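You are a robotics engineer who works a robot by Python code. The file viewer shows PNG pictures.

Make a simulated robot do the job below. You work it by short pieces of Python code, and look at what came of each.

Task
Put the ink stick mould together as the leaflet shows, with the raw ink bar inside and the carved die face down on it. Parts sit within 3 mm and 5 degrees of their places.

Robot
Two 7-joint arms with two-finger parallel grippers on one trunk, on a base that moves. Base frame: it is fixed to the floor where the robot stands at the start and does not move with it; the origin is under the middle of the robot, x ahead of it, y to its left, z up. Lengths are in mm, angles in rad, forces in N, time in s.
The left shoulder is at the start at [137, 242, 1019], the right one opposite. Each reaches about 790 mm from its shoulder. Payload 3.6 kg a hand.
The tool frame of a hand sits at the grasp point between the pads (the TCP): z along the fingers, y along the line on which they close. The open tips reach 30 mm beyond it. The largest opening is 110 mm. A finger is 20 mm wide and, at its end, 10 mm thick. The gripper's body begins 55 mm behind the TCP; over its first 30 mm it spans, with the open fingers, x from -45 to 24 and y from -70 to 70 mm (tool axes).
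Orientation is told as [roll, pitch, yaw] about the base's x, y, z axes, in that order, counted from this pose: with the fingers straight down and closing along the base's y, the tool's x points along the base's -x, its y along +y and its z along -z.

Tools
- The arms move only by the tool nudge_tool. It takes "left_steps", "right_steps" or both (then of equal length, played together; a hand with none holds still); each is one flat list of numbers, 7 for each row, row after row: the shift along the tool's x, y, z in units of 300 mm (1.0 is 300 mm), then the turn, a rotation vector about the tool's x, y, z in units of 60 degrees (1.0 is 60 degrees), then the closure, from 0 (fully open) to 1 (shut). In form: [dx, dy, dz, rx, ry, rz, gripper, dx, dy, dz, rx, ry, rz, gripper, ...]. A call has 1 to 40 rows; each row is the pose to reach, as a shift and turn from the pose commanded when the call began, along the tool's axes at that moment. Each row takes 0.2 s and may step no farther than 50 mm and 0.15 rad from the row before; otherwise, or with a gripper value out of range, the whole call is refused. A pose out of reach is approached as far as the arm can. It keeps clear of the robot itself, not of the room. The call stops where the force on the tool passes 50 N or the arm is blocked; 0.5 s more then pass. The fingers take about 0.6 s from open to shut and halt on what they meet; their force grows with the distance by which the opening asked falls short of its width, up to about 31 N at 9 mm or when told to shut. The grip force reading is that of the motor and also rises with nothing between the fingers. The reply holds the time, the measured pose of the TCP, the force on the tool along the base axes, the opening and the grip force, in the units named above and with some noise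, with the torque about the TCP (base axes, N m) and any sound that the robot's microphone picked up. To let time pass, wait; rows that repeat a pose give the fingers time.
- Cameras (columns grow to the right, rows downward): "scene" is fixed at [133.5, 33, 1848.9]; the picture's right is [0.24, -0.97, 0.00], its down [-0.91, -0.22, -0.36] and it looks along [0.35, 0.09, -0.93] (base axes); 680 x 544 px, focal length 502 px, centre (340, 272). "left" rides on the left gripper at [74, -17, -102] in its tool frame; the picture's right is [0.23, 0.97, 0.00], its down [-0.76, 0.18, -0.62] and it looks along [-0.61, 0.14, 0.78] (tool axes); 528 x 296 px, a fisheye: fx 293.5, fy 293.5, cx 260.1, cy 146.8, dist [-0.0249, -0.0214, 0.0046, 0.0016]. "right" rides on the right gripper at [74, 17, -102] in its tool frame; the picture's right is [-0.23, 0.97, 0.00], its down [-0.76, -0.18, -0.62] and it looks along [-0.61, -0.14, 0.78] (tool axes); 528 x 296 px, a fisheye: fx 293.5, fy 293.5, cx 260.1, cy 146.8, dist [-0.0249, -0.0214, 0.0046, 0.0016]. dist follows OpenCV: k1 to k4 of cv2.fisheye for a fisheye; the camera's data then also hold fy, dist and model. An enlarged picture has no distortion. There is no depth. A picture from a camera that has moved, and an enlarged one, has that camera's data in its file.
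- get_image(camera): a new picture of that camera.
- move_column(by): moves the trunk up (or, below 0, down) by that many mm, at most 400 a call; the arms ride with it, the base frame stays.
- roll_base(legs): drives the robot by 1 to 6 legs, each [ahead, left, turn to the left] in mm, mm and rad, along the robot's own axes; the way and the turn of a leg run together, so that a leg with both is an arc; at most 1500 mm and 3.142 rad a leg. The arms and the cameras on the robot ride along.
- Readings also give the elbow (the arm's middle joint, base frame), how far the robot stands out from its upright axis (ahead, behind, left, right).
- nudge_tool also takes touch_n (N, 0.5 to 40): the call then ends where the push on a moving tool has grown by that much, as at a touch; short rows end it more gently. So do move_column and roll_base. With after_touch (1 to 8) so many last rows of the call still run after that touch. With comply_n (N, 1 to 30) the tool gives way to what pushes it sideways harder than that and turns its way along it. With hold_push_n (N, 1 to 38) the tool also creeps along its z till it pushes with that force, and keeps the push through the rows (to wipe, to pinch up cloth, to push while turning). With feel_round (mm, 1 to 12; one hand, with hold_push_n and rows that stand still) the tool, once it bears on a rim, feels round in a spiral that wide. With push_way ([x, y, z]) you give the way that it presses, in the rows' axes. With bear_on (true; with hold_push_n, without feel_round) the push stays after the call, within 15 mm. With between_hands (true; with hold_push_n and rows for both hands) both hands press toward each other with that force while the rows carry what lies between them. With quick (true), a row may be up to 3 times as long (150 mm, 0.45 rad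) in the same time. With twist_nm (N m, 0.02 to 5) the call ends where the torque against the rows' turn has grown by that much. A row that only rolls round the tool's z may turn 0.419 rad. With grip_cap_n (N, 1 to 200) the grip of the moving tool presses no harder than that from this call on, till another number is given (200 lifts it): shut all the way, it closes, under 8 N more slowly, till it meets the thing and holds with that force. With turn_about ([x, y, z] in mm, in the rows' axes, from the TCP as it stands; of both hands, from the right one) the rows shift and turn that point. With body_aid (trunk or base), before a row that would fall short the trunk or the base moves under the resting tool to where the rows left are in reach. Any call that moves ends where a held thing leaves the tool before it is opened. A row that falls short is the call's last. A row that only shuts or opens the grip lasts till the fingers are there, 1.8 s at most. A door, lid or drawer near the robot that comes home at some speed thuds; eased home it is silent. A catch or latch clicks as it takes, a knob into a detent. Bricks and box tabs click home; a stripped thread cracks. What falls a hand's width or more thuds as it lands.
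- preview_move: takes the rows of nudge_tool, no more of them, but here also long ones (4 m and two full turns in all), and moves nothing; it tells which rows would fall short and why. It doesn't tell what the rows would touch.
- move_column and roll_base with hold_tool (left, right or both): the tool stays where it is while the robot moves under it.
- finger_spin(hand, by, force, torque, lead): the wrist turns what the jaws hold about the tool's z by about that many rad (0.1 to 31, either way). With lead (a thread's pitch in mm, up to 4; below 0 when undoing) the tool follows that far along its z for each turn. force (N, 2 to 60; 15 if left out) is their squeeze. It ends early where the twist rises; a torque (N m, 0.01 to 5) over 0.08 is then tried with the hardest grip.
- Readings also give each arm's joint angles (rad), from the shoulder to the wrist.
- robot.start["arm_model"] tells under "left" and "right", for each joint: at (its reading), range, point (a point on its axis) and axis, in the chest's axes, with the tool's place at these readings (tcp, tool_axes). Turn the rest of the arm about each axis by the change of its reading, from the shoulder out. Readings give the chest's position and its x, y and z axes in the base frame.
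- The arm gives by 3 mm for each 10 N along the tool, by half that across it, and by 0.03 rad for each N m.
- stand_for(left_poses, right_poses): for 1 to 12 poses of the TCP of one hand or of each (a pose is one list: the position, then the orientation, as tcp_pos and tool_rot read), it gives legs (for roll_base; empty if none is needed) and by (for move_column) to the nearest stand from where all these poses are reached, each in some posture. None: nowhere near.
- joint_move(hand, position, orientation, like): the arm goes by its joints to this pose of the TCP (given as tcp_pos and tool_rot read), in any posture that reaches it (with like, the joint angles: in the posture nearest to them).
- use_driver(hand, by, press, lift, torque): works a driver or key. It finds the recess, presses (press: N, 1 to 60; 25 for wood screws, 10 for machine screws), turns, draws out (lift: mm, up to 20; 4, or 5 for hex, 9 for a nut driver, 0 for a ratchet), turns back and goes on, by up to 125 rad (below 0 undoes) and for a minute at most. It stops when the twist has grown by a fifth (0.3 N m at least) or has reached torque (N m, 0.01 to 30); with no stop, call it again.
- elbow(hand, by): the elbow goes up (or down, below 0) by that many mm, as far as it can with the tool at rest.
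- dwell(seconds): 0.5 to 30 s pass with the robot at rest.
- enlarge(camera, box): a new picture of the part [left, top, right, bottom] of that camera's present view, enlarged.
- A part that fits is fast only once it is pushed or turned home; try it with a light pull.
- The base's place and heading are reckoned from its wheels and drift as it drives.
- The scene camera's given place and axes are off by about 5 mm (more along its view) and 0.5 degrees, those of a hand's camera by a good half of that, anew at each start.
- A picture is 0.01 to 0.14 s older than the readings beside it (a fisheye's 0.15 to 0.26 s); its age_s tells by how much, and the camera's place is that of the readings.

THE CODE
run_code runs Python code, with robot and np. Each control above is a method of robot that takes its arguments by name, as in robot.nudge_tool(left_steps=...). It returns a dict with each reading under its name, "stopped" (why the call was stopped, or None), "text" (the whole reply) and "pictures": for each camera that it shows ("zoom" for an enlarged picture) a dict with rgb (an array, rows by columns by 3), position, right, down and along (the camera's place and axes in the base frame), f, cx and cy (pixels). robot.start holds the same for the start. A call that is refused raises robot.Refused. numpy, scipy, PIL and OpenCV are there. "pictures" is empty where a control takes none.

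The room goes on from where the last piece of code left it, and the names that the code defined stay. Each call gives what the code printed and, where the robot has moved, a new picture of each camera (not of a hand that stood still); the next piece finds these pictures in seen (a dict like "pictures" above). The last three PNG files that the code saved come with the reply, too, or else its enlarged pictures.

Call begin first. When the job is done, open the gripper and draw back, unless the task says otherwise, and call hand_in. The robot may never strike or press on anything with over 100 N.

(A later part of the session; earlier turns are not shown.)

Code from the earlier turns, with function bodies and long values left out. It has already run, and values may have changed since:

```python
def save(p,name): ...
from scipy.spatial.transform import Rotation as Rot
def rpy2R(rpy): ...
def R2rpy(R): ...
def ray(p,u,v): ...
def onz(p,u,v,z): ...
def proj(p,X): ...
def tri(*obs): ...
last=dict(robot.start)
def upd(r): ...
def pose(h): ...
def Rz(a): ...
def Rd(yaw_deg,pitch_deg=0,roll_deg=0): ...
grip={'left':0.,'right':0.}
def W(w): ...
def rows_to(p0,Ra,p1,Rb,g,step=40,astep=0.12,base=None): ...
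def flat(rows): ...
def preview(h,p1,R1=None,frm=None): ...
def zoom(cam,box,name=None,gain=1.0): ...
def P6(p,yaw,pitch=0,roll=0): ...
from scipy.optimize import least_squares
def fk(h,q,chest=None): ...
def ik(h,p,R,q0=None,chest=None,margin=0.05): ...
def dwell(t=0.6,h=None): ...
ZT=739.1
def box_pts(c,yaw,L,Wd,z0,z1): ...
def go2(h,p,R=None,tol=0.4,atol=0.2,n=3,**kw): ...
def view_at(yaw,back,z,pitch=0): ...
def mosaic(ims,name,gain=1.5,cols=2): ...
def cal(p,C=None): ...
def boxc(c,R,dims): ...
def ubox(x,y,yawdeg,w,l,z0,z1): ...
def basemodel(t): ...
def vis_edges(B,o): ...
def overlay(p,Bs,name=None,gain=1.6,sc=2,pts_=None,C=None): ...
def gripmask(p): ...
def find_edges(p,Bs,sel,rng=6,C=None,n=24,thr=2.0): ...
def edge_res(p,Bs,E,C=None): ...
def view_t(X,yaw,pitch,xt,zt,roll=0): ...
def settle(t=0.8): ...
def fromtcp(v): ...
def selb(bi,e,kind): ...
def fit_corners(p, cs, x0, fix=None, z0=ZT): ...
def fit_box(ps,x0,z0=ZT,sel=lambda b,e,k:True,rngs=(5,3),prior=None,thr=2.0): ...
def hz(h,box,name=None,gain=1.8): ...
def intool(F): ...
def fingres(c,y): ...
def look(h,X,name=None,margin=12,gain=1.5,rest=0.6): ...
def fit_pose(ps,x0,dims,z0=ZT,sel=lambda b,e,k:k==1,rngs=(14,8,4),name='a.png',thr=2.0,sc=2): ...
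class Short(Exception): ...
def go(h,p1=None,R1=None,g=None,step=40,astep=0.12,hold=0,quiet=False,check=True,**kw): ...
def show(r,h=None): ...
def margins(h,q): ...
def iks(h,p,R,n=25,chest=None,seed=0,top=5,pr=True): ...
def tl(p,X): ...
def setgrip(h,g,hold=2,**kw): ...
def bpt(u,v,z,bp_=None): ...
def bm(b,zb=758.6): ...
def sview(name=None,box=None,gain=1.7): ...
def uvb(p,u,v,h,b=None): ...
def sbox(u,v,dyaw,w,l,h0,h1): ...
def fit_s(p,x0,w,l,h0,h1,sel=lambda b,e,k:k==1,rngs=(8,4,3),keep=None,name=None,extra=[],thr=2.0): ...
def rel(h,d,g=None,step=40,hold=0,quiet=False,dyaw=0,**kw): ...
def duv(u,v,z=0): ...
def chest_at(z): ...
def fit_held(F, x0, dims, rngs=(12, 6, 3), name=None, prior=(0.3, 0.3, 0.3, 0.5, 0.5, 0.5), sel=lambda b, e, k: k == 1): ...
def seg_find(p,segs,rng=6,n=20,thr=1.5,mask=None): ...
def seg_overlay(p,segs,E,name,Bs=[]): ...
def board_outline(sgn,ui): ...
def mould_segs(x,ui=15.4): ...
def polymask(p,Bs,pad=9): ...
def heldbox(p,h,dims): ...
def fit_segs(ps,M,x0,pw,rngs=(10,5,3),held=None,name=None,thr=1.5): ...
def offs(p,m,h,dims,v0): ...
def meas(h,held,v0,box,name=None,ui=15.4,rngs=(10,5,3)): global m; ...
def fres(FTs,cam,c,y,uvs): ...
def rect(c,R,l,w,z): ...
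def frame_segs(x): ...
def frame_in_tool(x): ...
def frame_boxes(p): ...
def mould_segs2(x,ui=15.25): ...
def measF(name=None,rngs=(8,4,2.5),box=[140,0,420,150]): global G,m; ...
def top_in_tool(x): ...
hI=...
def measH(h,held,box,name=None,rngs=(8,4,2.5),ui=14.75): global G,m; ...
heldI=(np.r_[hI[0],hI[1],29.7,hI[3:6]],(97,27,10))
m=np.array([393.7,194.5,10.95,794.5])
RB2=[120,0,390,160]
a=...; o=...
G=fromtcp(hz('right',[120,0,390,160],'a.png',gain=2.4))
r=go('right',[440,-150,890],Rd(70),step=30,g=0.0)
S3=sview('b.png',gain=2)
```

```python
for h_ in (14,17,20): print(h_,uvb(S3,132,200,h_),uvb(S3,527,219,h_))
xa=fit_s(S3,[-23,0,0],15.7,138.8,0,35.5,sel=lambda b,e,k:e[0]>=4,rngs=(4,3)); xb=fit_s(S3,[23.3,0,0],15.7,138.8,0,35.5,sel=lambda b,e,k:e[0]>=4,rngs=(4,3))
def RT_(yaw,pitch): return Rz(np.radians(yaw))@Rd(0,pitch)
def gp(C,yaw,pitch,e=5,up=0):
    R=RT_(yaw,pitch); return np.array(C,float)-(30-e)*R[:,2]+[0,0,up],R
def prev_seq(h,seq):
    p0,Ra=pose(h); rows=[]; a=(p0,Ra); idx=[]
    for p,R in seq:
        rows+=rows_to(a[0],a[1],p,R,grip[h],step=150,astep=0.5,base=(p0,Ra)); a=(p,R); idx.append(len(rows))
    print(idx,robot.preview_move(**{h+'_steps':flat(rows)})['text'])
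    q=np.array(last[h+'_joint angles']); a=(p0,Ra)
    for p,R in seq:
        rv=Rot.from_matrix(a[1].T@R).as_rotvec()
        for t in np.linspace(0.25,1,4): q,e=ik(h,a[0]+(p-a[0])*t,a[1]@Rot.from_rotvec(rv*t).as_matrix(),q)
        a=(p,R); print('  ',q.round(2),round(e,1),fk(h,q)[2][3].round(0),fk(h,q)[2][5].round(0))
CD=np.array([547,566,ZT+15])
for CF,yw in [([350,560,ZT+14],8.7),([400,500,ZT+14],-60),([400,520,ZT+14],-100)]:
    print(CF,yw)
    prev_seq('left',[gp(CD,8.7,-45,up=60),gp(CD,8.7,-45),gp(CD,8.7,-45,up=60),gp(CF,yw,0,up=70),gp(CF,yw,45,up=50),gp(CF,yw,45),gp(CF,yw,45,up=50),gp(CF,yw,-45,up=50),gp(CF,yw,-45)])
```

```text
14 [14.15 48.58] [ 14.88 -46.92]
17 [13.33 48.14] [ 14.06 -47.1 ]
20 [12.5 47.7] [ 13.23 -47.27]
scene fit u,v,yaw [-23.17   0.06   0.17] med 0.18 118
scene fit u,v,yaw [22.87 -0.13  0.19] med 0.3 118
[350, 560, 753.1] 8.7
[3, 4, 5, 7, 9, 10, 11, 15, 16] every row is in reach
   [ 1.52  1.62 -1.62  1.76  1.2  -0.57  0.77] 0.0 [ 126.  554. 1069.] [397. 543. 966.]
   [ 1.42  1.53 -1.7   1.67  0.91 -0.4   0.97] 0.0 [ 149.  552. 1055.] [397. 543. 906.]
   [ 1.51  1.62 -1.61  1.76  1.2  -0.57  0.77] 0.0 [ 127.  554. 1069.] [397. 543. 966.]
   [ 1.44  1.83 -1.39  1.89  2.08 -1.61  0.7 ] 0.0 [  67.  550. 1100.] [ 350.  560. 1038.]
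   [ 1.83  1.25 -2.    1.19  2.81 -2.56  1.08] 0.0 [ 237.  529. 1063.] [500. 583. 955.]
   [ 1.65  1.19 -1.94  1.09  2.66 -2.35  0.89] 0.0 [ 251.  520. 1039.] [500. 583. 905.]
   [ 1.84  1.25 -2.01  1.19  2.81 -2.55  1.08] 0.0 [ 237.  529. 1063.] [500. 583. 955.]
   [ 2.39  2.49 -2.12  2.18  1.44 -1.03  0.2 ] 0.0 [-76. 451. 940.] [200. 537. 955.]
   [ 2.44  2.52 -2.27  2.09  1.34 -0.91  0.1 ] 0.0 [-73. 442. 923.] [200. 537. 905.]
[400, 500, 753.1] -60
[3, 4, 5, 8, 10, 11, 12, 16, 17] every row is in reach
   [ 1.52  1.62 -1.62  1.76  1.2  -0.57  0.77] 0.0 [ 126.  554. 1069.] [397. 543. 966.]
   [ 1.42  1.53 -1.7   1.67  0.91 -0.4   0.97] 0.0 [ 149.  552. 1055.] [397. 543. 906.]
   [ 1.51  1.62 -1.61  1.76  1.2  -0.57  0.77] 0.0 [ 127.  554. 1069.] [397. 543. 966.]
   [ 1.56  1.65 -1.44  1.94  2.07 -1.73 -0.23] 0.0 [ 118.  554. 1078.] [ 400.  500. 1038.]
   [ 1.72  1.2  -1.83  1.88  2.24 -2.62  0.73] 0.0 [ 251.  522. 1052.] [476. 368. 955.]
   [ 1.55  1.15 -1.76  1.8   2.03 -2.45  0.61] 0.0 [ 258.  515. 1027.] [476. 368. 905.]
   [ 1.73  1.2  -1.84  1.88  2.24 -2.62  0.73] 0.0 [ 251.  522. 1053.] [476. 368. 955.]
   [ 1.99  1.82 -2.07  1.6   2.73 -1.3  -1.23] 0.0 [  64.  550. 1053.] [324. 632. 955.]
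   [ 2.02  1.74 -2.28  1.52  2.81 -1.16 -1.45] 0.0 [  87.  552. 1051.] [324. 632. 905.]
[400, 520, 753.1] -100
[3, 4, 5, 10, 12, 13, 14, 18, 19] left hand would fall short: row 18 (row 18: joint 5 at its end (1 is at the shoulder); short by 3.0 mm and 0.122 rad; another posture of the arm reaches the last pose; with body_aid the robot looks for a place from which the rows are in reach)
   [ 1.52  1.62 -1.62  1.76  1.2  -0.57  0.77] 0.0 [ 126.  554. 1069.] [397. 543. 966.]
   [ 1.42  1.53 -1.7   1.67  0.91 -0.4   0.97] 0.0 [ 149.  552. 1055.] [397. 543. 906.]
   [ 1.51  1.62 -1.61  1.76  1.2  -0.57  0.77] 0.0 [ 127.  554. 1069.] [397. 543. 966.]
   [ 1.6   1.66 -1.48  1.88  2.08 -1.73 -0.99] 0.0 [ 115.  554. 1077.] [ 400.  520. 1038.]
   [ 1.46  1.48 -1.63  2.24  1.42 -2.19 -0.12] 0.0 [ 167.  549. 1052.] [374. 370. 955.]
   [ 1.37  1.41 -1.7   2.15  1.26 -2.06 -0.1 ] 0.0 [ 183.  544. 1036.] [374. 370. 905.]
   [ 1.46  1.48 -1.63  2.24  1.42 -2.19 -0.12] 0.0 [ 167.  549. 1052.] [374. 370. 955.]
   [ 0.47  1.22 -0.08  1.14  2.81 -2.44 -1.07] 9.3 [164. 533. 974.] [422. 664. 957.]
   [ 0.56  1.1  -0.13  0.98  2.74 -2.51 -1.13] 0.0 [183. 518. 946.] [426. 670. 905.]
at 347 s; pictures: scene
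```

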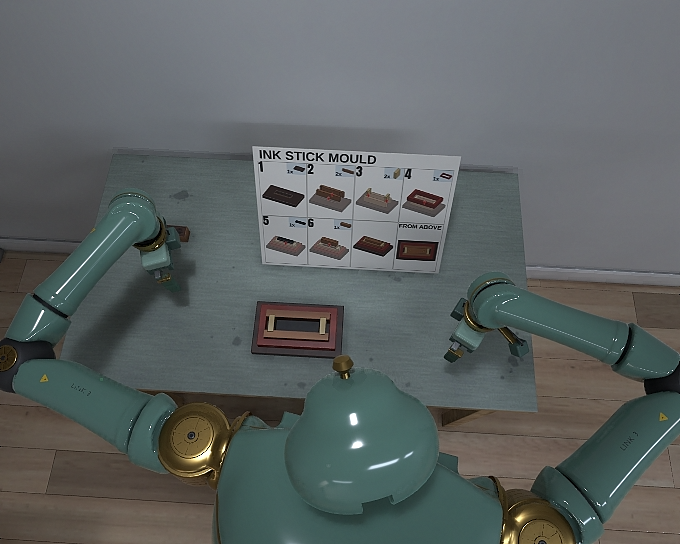

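```python
CF=np.array([400,520,ZT+14]); YF=-25
prev_seq('left',[gp(CD,8.7,-45,up=60),gp(CD,8.7,-45),gp(CD,8.7,-45,up=60),gp(CF,YF,0,up=70),gp(CF,YF,45,up=50),gp(CF,YF,45),gp(CF,YF,45,up=50),gp(CF,YF,-45,up=50),gp(CF,YF,-45)])
r=go('left',[500,555,880],Rd(8.7),step=30)
xD=np.array([547,566,8.7]); LD0=look('left',ubox(*xD,40,110,ZT,ZT+30))
x_,m_,Es=fit_box([LD0],np.r_[xD,28,98,30],sel=lambda b,e,k:True,rngs=(12,6,3),prior=[.05,.05,.05,.5,.5,.5]); print(x_,m_)
overlay(LD0,[ubox(*x_[:5],ZT,ZT+x_[5])],'b.png',pts_=[e[3] for e in Es[0]],gain=2.0);
p,R=gp(np.r_[x_[:2],ZT+15],x_[2],-45); r=go('left',p-45*R[:,2]+[0,0,10],R,step=25,astep=0.1,touch_n=6)
LD=look('left',ubox(*xD,40,110,ZT,ZT+30))
xD=fit_pose([LD],x_[:3],(28,98,30),sel=lambda b,e,k:True,rngs=(12,6,3)); print(tl(LD,[*xD[:2],ZT+15]))
```

```text
[3, 4, 5, 7, 9, 10, 11, 15, 16] every row is in reach
   [ 1.52  1.62 -1.62  1.76  1.2  -0.57  0.77] 0.0 [ 126.  554. 1069.] [397. 543. 966.]
   [ 1.42  1.53 -1.7   1.67  0.91 -0.4   0.97] 0.0 [ 149.  552. 1055.] [397. 543. 906.]
   [ 1.51  1.62 -1.61  1.76  1.2  -0.57  0.77] 0.0 [ 127.  554. 1069.] [397. 543. 966.]
   [ 1.55  1.66 -1.42  1.88  2.08 -1.72  0.31] 0.0 [ 115.  554. 1079.] [ 400.  520. 1038.]
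   [ 1.76  1.13 -1.86  1.44  2.6  -2.65  0.98] 0.0 [ 272.  511. 1055.] [538. 456. 955.]
   [ 1.57  1.08 -1.75  1.35  2.4  -2.49  0.83] 0.0 [ 279.  503. 1025.] [538. 456. 905.]
   [ 1.77  1.13 -1.87  1.44  2.59 -2.64  0.97] 0.0 [ 272.  511. 1056.] [538. 456. 955.]
   [ 2.21  2.13 -2.14  1.92  2.11 -0.93 -0.59] 0.0 [ -15.  519. 1007.] [262. 584. 955.]
   [ 2.31  2.12 -2.34  1.84  2.08 -0.83 -0.72] 0.0 [ -6. 518. 990.] [262. 584. 905.]
stop=None | left p=[500.8 555.  880.4] rot=[0.1 0.  8.8] F=[0.3, 1.0, 0.6] T=[0.02, 0.01, 0.0] w=110.2 gf=0.1 q=[ 1.7  1.3 -1.4  1.4  2.2 -2.   0.8]
[549.158 567.756   8.947  27.939  97.877  30.598] 0.14793696076279678
stop=None | left p=[499.8 559.1 812.5] rot=[ -0.4 -45.1   9.2] F=[-0.3, -0.1, 0.2] T=[0.0, 0.02, -0.02] w=110.2 gf=0.0 q=[ 1.4  1.7 -1.6  1.8  1.  -0.5  0.9]
fit [548.81 566.71   9.33] med 1.04 n 135
[ 6.489  0.235 76.496]
at 354 s; pictures: scene, left, b.png, a.png
```

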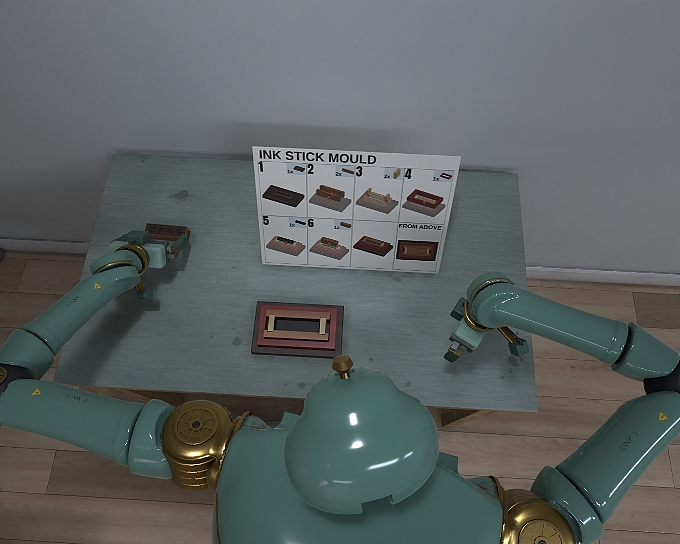

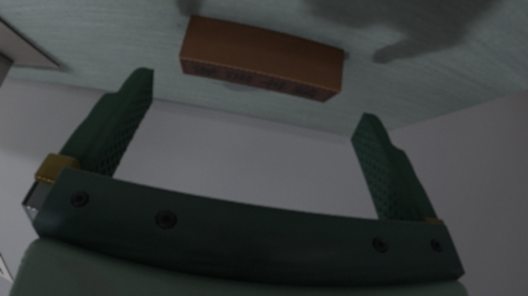

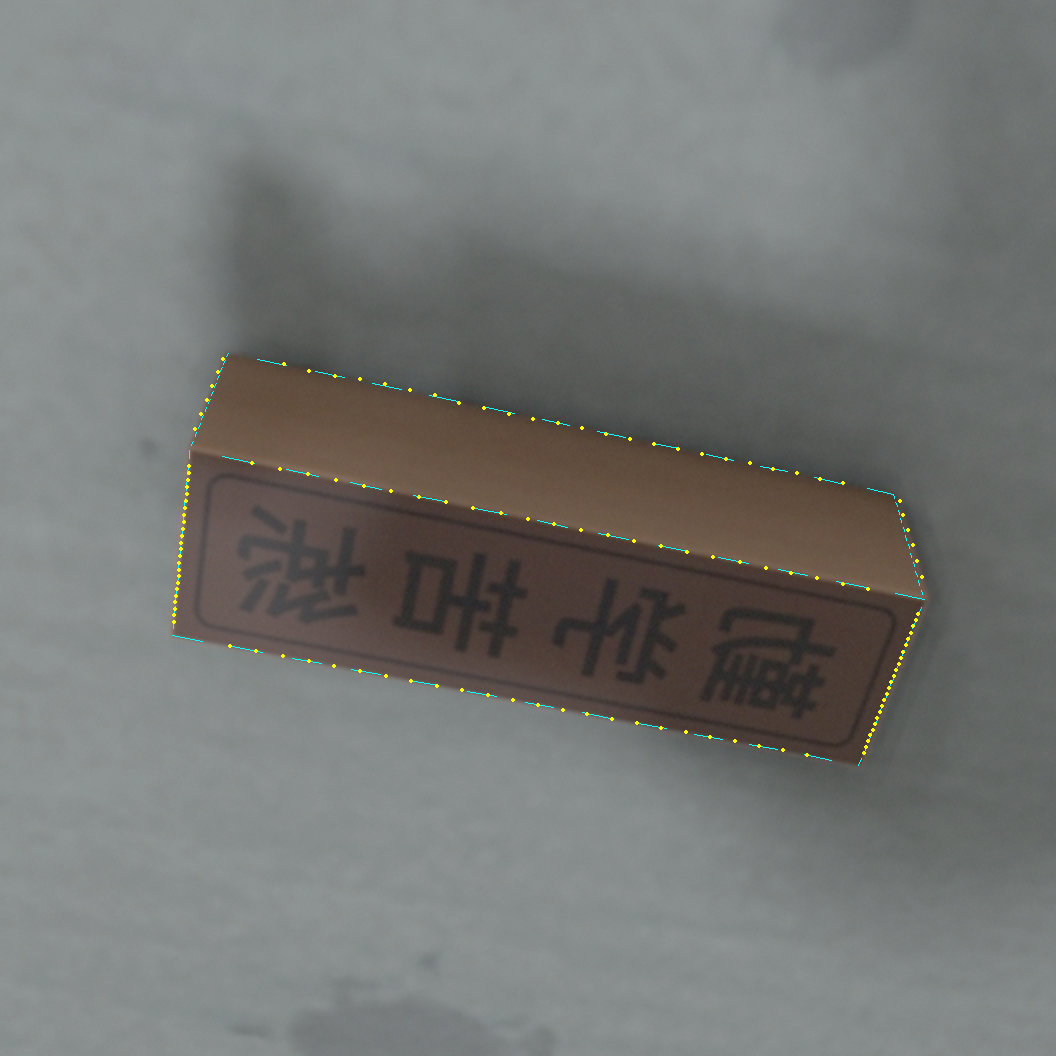

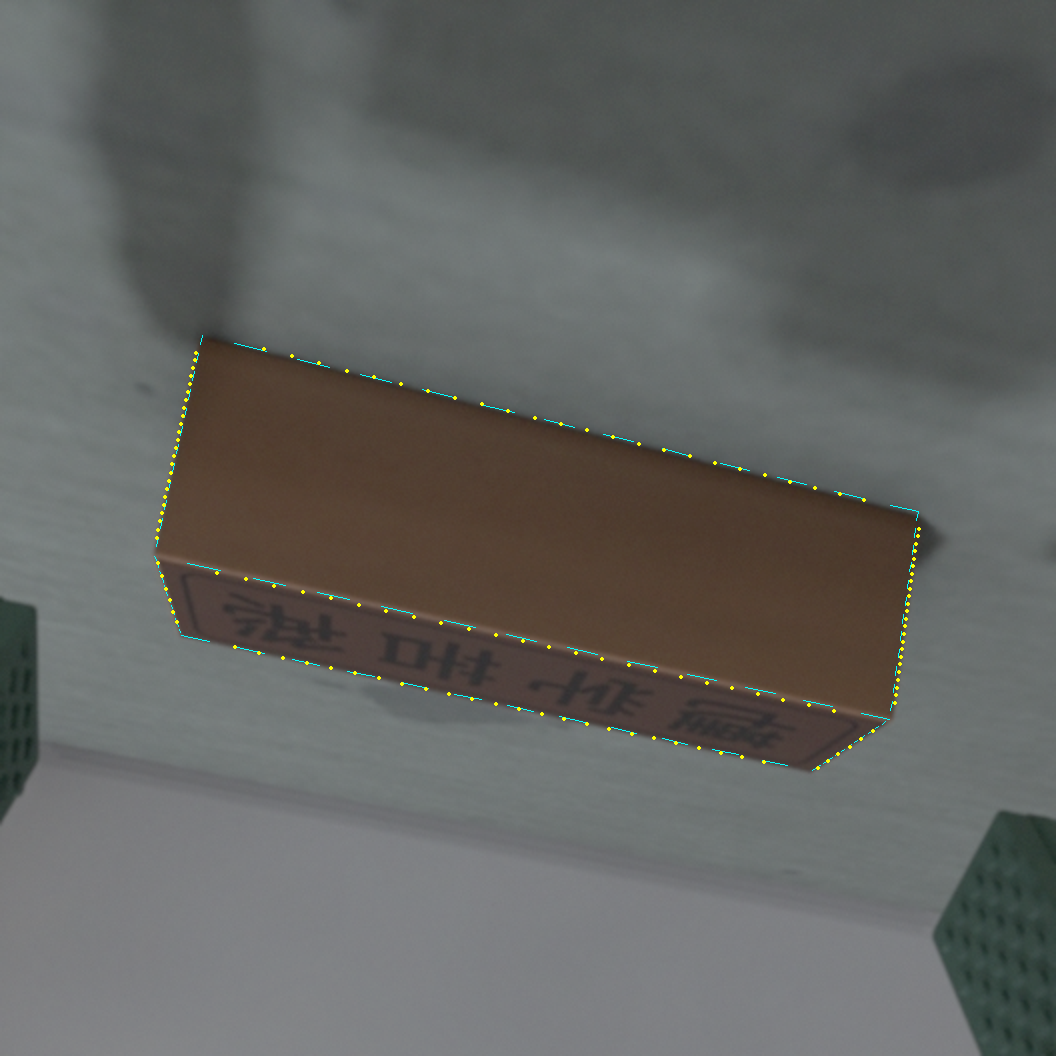

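```python
p,R=gp(np.r_[xD[:2],ZT+15.5],9.0,-45)
r=go('left',p,R,step=6,touch_n=4)
LD=look('left',ubox(*xD,40,110,ZT,ZT+30))
xD=fit_pose([LD],xD,(28,98,30.3),sel=lambda b,e,k:True,rngs=(10,6,3)); t=tl(LD,[*xD[:2],ZT+15]); print(t)
if abs(t[1])<2 and not r['stopped']:
    if abs(t[1])>0.7: rel('left',R@[0,t[1],0],hold=1)
    r=setgrip('left',W(104)); r=setgrip('left',1.0,grip_cap_n=25)
    r=rel('left',[0,0,10],step=4); r=rel('left',[0,0,50],step=20); settle(0.5)
    HD=fromtcp(hz('left',[140,20,380,180],'b.png',gain=2))
```

```text
stop=None | left p=[531.2 564.4 772.7] rot=[  0.2 -45.    8.7] F=[-1.0, -0.2, -0.6] T=[0.0, 0.01, -0.01] w=110.2 gf=0.0 q=[ 1.3  1.5 -1.6  1.7  0.9 -0.4  1. ]
fit [549.15 567.01  12.72] med 0.81 n 109
[ 0.649 -0.362 26.402]
stop=None | left p=[531.1 565.5 772.4] rot=[  0.3 -45.1   8.7] F=[-0.8, -0.3, 0.5] T=[0.0, 0.03, -0.03] w=103.7 gf=0.0 q=[ 1.3  1.5 -1.6  1.7  0.9 -0.4  1. ]
stop=None | left p=[531.6 565.5 772.2] rot=[  0.2 -45.1   8.7] F=[0.2, 0.2, -0.6] T=[0.01, -0.02, 0.0] w=98.2 gf=23.7 q=[ 1.3  1.5 -1.6  1.7  0.9 -0.4  1. ]
stop=None | left p=[530.6 566.4 783.2] rot=[  0.2 -45.1   8.7] F=[0.6, 0.4, -0.9] T=[-0.02, 0.0, 0.01] w=98.2 gf=23.9 q=[ 1.3  1.6 -1.6  1.7  1.  -0.4  0.9]
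stop=None | left p=[531.  565.6 833.4] rot=[  0.2 -44.9   8.8] F=[0.0, -0.2, -1.3] T=[0.02, 0.01, 0.02] w=98.2 gf=24.2 q=[ 1.4  1.6 -1.5  1.8  1.2 -0.6  0.8]
at 362 s; pictures: scene, left, a.png, b.png
```

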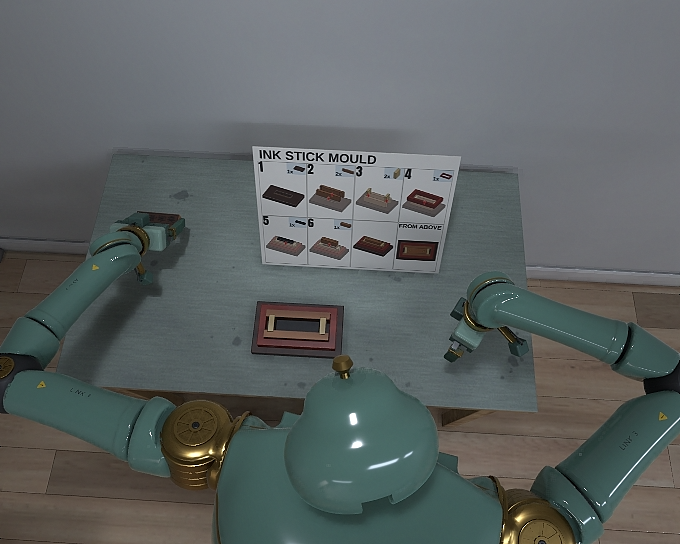

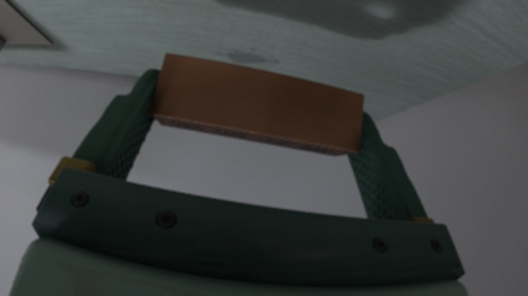

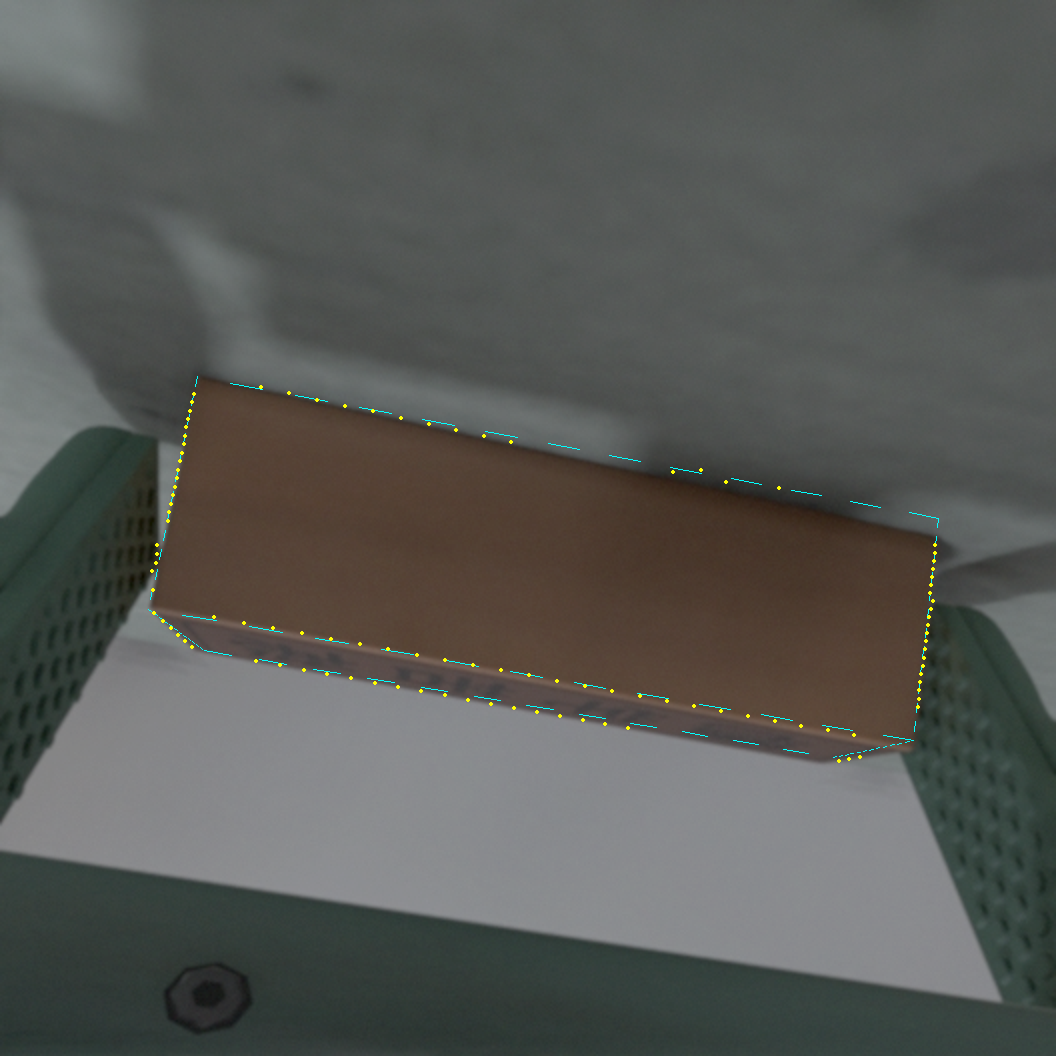

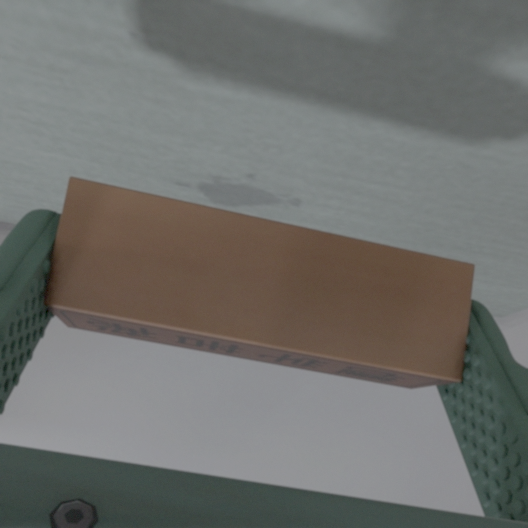

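```python
p,R=gp(CF,YF,0,up=75); r=go('left',p,R,step=25,astep=0.09)
p,R=gp(CF,YF,45,up=40); r=go('left',p,R,step=25,astep=0.09)
p,R=gp(CF,YF,45,up=9); r=go('left',p,R,step=6,touch_n=4)
r=rel('left',[0,0,-13],step=0.8,touch_n=2.5); dwell(0.6,'left')
HD=fromtcp(hz('left',[140,20,380,180],'b.png',gain=2)); print(gp(CF,YF,45)[0])
```

```text
stop=None | left p=[399.5 517.9 853.6] rot=[ -0.1  -0.1 -24.8] F=[-0.2, 0.1, -0.2] T=[-0.01, -0.03, -0.02] w=98.1 gf=24.0 q=[ 1.4  1.7 -1.2  1.9  2.1 -1.7  0.3]
stop=None | left p=[416.4 514.8 809.8] rot=[ -0.3  45.1 -25.2] F=[-0.2, -0.5, -0.3] T=[-0.03, 0.0, -0.04] w=98.2 gf=23.1 q=[ 1.7  1.1 -1.7  1.4  2.6 -2.7  1. ]
stop=None | left p=[416.1 510.4 780.9] rot=[  0.1  44.9 -24.9] F=[-0.3, 0.4, -0.2] T=[-0.03, -0.05, -0.03] w=98.2 gf=24.0 q=[ 1.7  1.1 -1.8  1.4  2.4 -2.5  0.9]
stop=stopped in row 14 (left hand): the force on the tool changed by as much as was asked; the  | left p=[416.6 511.6 771.7] rot=[  0.1  44.9 -24.9] F=[0.5, 0.1, -1.3] T=[0.0, 0.02, 0.0] w=98.2 gf=23.4 q=[ 1.6  1.1 -1.8  1.4  2.4 -2.5  0.8]
stop=None | left p=[416.2 510.2 771.6] rot=[  0.1  44.9 -24.9] F=[0.1, 0.5, 0.2] T=[0.01, -0.01, -0.03] w=98.2 gf=24.3 q=[ 1.6  1.1 -1.8  1.4  2.4 -2.5  0.8]
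[416.021 512.529 770.778]
at 372 s; pictures: scene, left, b.png
```

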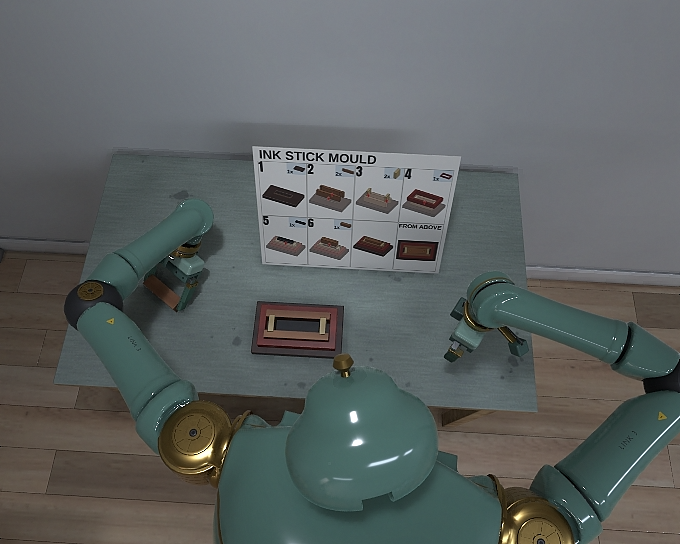

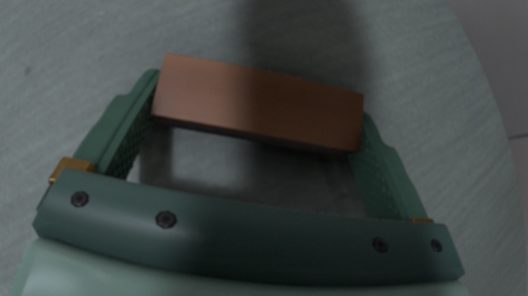

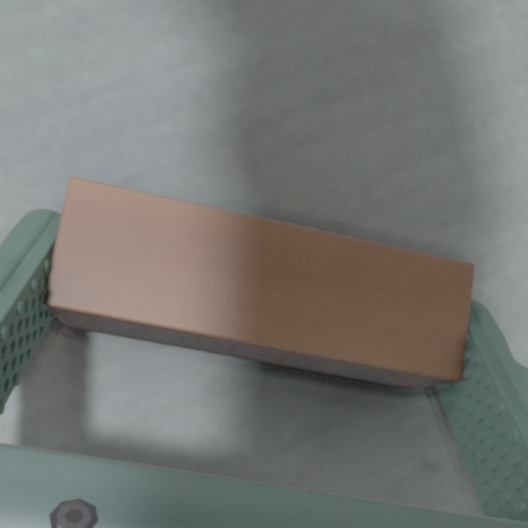

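```python
r=rel('left',[0,0,-0.6],hold=2)
r=setgrip('left',0.0,hold=3)
r=rel('left',[0,0,50],step=10)
p,R=gp(CF,YF,0,up=60); r=go('left',p,R,step=25,astep=0.1)
xD=np.array([400,518,YF]); LD0=look('left',ubox(*xD,40,110,ZT,ZT+30))
x_,m_,Es=fit_box([LD0],np.r_[xD,30.3,98.6,28],sel=lambda b,e,k:True,rngs=(14,7,3),prior=[.05,.05,.05,.5,.5,.5]); print(x_,m_)
overlay(LD0,[ubox(*x_[:5],ZT,ZT+x_[5])],'b.png',pts_=[e[3] for e in Es[0]],gain=2.0);
p,R=gp(np.r_[x_[:2],ZT+14.5],x_[2],-45); r=go('left',p-45*R[:,2]+[0,0,10],R,step=25,astep=0.1,touch_n=6)
LD=look('left',ubox(*xD,40,110,ZT,ZT+30))
xD=fit_pose([LD],x_[:3],(30.3,98.6,28.3),sel=lambda b,e,k:True,rngs=(12,6,3)); print(tl(LD,[*xD[:2],ZT+14]))
```

```text
stop=None | left p=[416.1 510.1 771.1] rot=[  0.2  45.  -24.8] F=[0.1, 0.1, 1.9] T=[0.05, 0.11, 0.05] w=98.2 gf=23.6 q=[ 1.6  1.1 -1.8  1.4  2.4 -2.5  0.8]
stop=None | left p=[416.1 511.3 769.9] rot=[  0.2  45.  -24.8] F=[-0.5, 0.1, -0.1] T=[0.0, 0.01, -0.01] w=109.7 gf=0.1 q=[ 1.6  1.1 -1.8  1.4  2.4 -2.5  0.8]
stop=None | left p=[415.7 511.3 821.5] rot=[  0.2  45.  -24.8] F=[0.5, 0.3, -0.3] T=[0.01, 0.0, 0.01] w=109.7 gf=0.1 q=[ 1.8  1.1 -2.   1.5  2.6 -2.6  0.9]
stop=None | left p=[401.1 519.5 836.8] rot=[  0.5  -0.2 -25. ] F=[0.3, -0.3, 0.4] T=[0.01, 0.02, 0.01] w=109.7 gf=0.1 q=[ 1.7  1.7 -1.6  1.9  2.1 -1.7  0.3]
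[400.545 518.913 -24.372  29.567  98.592  28.38 ] 0.21793898213649263
stop=None | left p=[355.1 539.9 813.3] rot=[ -0.6 -45.2 -24.3] F=[0.5, 0.2, 0.2] T=[0.01, -0.01, 0.0] w=109.7 gf=0.0 q=[ 2.1  2.2 -2.1  1.9  2.2 -0.9 -0.7]
fit [401.76 517.78 -22.84] med 0.75 n 131
[ 5.961  0.506 79.014]
at 382 s; pictures: scene, left, b.png, a.png
```

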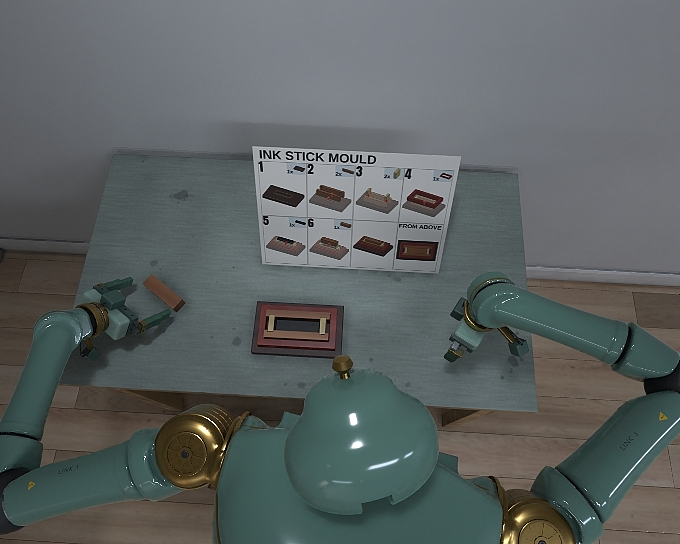

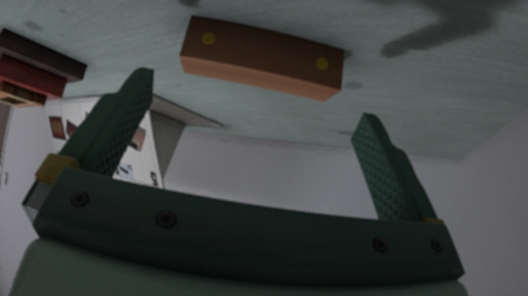

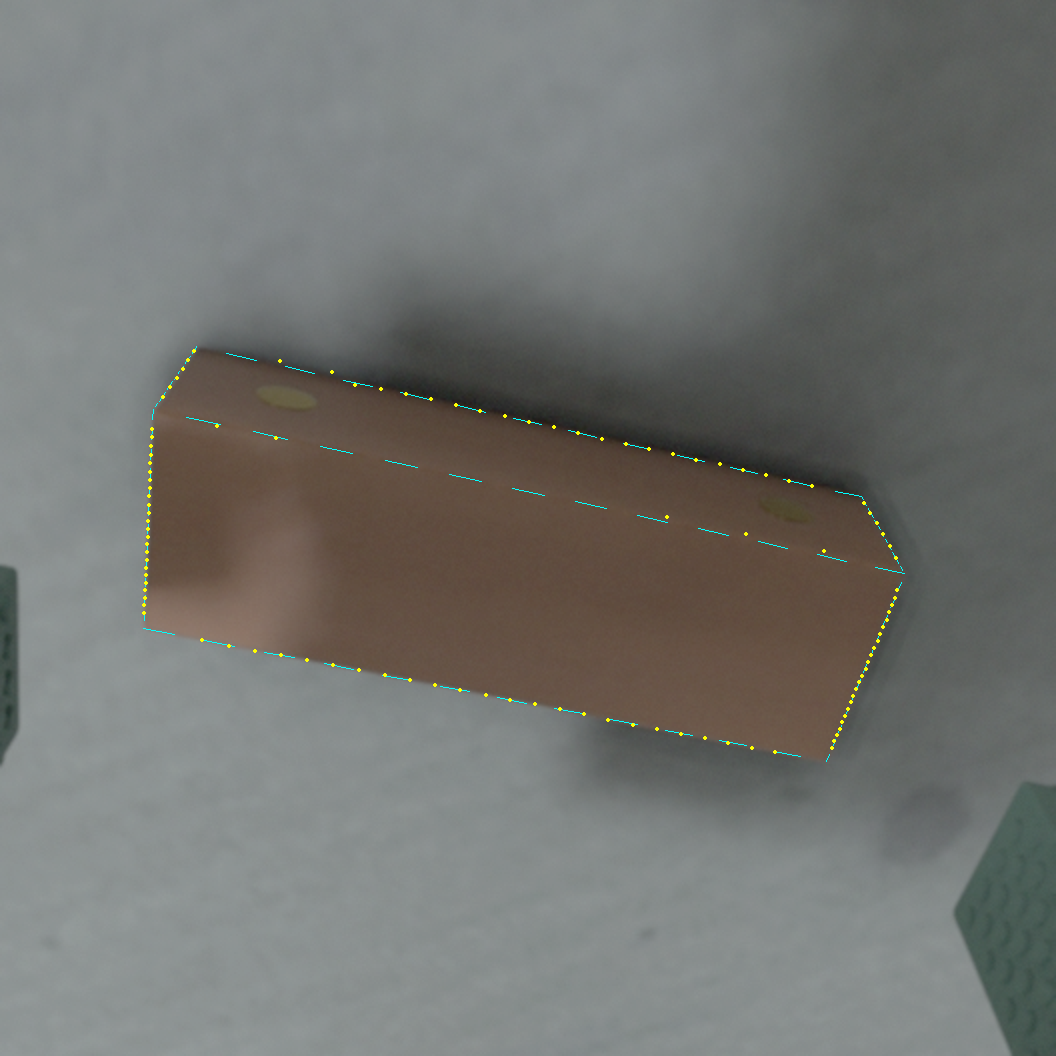

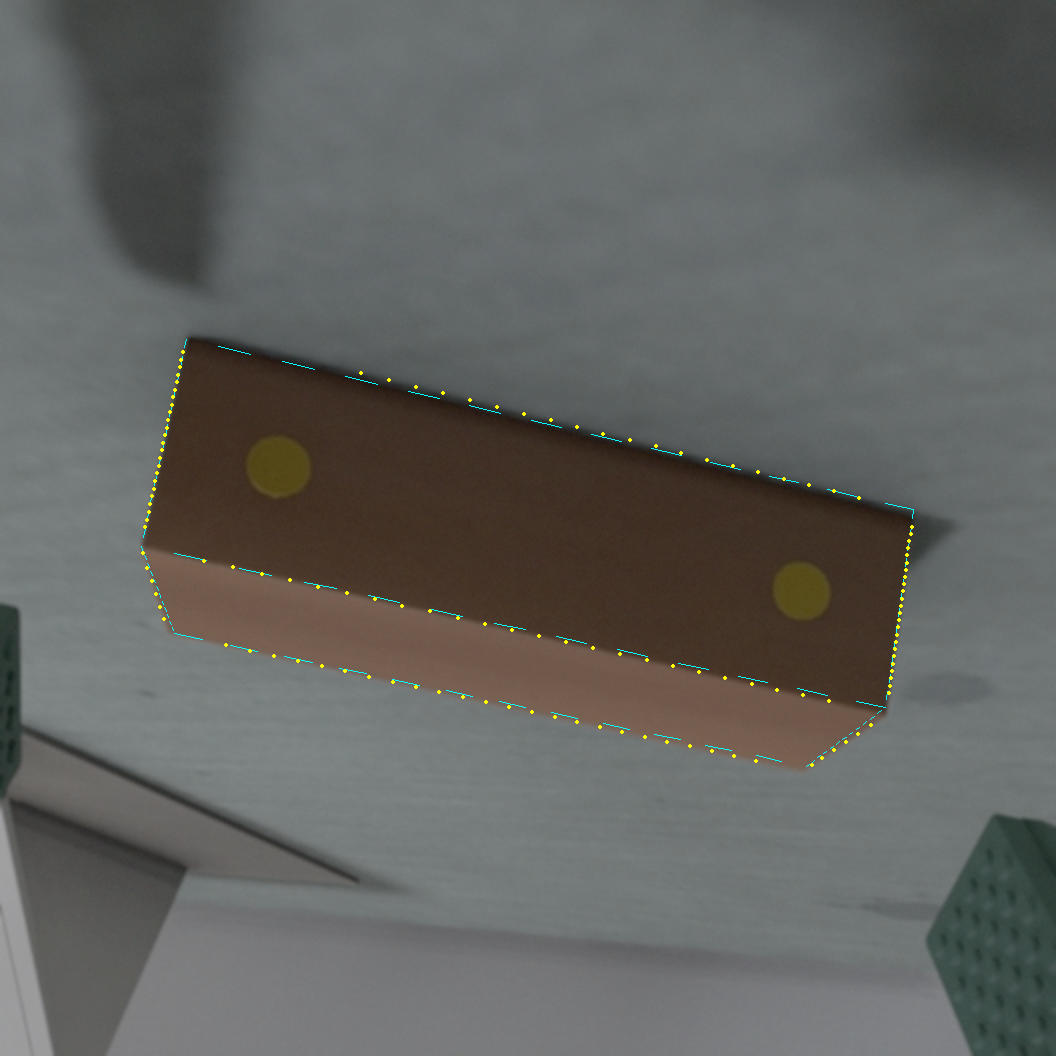

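```python
p,R=gp(np.r_[401.3,518.3,ZT+15],-24.5,-45)
r=go('left',p,R,step=6,touch_n=4)
LD=look('left',ubox(*xD,40,110,ZT,ZT+30))
xD=fit_pose([LD],[401.3,518.3,-24.5],(30,98.6,28.5),sel=lambda b,e,k:True,rngs=(10,6,3),name=None); t=tl(LD,[*xD[:2],ZT+14]); print(t)
if abs(t[1])<2 and not r['stopped']:
    if abs(t[1])>0.7: rel('left',R@[0,t[1],0],hold=1)
    r=setgrip('left',W(104)); r=setgrip('left',1.0,grip_cap_n=25)
    r=rel('left',[0,0,10],step=4); r=rel('left',[0,0,45],step=20)
    p,R=gp(CF,YF,0,up=65); r=go('left',p,R,step=25,astep=0.09)
    p,R=gp(CF,YF,45,up=40); r=go('left',p,R,step=25,astep=0.09)
    p,R=gp(CF,YF,45,up=10); r=go('left',p,R,step=6,touch_n=4)
    r=rel('left',[0,0,-13],step=0.8,touch_n=2.5); dwell(0.6,'left')
```

```text
stop=None | left p=[387.5 526.5 771.3] rot=[ -0.1 -44.9 -24.1] F=[0.8, -1.0, 0.4] T=[0.0, 0.0, -0.04] w=109.7 gf=0.2 q=[ 2.2  2.1 -2.3  1.9  2.1 -0.7 -0.7]
fit [402.91 518.84 -24.2 ] med 1.39 n 108
[ 0.703 -0.647 25.402]
stop=None | left p=[386.2 524.8 772.9] rot=[ -0.1 -44.9 -24. ] F=[0.4, -0.2, -0.1] T=[-0.02, 0.02, 0.03] w=104.0 gf=0.0 q=[ 2.2  2.1 -2.3  1.9  2.1 -0.7 -0.7]
stop=None | left p=[385.8 524.8 773. ] rot=[ -0.1 -44.8 -24.1] F=[0.1, 0.0, 0.2] T=[-0.01, 0.01, -0.01] w=98.5 gf=24.2 q=[ 2.2  2.1 -2.3  1.9  2.1 -0.7 -0.7]
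stop=None | left p=[386.8 527.2 781.2] rot=[ -0.1 -44.8 -24.1] F=[-0.2, 0.4, 0.2] T=[0.01, -0.03, -0.01] w=98.5 gf=23.9 q=[ 2.2  2.1 -2.3  1.9  2.1 -0.7 -0.7]
stop=None | left p=[385.1 523.8 826.6] rot=[  0.2 -45.  -24.4] F=[0.2, 1.1, 0.0] T=[-0.02, 0.01, 0.0] w=98.5 gf=24.3 q=[ 2.1  2.1 -2.1  1.9  2.1 -0.9 -0.6]
stop=None | left p=[401.7 521.7 844.5] rot=[  0.3   0.2 -24.9] F=[-0.4, -0.6, -0.5] T=[0.04, -0.03, -0.01] w=98.5 gf=23.7 q=[ 1.8  1.6 -1.7  1.9  2.  -1.7  0.3]
stop=None | left p=[414.1 512.1 811. ] rot=[ -0.3  44.7 -25.2] F=[0.2, -0.1, -1.6] T=[-0.03, -0.03, 0.03] w=98.5 gf=24.6 q=[ 1.8  1.1 -2.   1.4  2.5 -2.4  0.8]
stop=None | left p=[416.7 512.9 778.7] rot=[  0.3  45.1 -24.9] F=[-0.1, -0.2, -0.1] T=[-0.04, -0.04, 0.0] w=98.5 gf=23.7 q=[ 1.7  1.  -2.   1.3  2.4 -2.4  0.7]
stop=stopped in row 16 (left hand): the force on the tool changed by as much as was asked; the  | left p=[416.8 512.3 770.2] rot=[  0.  45. -25.] F=[0.3, -0.4, -0.2] T=[0.03, 0.0, -0.02] w=98.5 gf=24.0 q=[ 1.7  1.  -1.9  1.3  2.4 -2.3  0.7]
stop=None | left p=[417.1 512.4 769.9] rot=[  0.2  45.  -24.6] F=[-0.7, 0.4, 1.4] T=[0.07, 0.03, 0.01] w=98.5 gf=23.7 q=[ 1.7  1.  -1.9  1.3  2.4 -2.3  0.7]
at 399 s; pictures: scene, left, 672_zoom.png
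```

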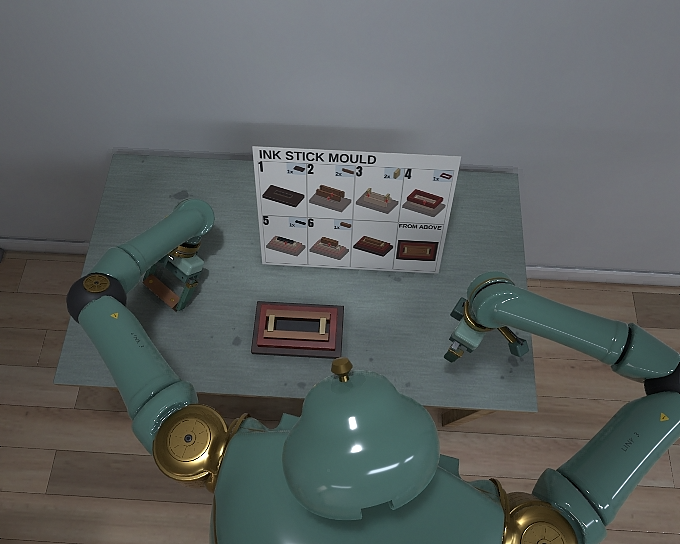

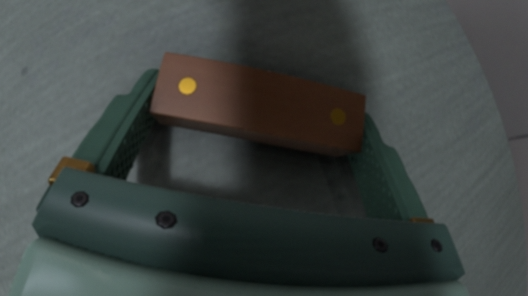

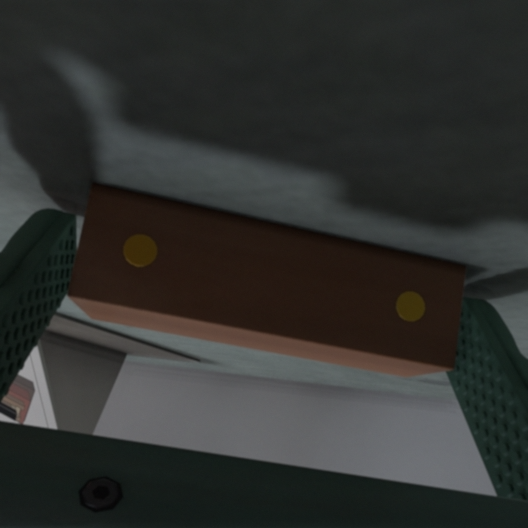

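```python
r=setgrip('left',0.0,hold=3)
r=rel('left',[0,0,50],step=10)
p,R=gp(CF,YF,0,up=70); r=go('left',p,R,step=25,astep=0.1)
r=go('left',[400,519,845],Rd(YF-90),g=W(50))
r=go('left',[400,519,820],Rd(YF-90),step=8,touch_n=4)
xD=np.array([400,519,YF]); LD0=look('left',ubox(*xD,40,110,ZT,ZT+30))
x_,m_,Es=fit_box([LD0],np.r_[xD,28.5,98.8,30],sel=lambda b,e,k:k==1,rngs=(14,7,3),prior=[.05,.05,.05,.5,1,.5]); print(x_,m_, tl(LD0,[*x_[:2],ZT+x_[5]]))
overlay(LD0,[ubox(*x_[:5],ZT,ZT+x_[5])],'b.png',pts_=[e[3] for e in Es[0]],gain=2.0);
```

```text
stop=None | left p=[417.3 512.2 769.8] rot=[  0.3  45.2 -24.6] F=[-0.5, -0.4, 0.6] T=[0.01, 0.01, 0.02] w=110.1 gf=0.1 q=[ 1.7  1.  -1.9  1.3  2.4 -2.3  0.7]
stop=None | left p=[415.7 513.1 819.7] rot=[  0.3  45.1 -24.9] F=[-0.1, -0.8, -0.2] T=[-0.01, -0.03, -0.03] w=110.1 gf=0.0 q=[ 1.8  1.1 -2.   1.4  2.5 -2.5  0.8]
stop=None | left p=[401.  519.  847.9] rot=[ -0.1   0.3 -25.2] F=[0.9, -1.3, 1.0] T=[0.0, 0.03, 0.01] w=110.1 gf=0.1 q=[ 1.8  1.6 -1.7  1.9  2.1 -1.7  0.3]
stop=None | left p=[399.1 520.4 845.7] rot=[   0.3    0.1 -114.9] F=[-0.8, -0.3, 0.3] T=[-0.02, 0.01, 0.0] w=49.7 gf=0.0 q=[ 1.7  1.6 -1.6  1.9  2.  -1.7 -1.3]
stop=None | left p=[399.2 518.5 820.8] rot=[  -0.1   -0.3 -114.6] F=[-1.1, -0.3, -0.1] T=[0.03, 0.01, 0.0] w=49.7 gf=0.0 q=[ 1.7  1.6 -1.7  1.8  2.  -1.6 -1.3]
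[399.001 519.066 -24.994  29.     98.812  30.077] 0.09599144429501427 [ 0.597 -0.404 51.822]
at 409 s; pictures: scene, left, b.png
```

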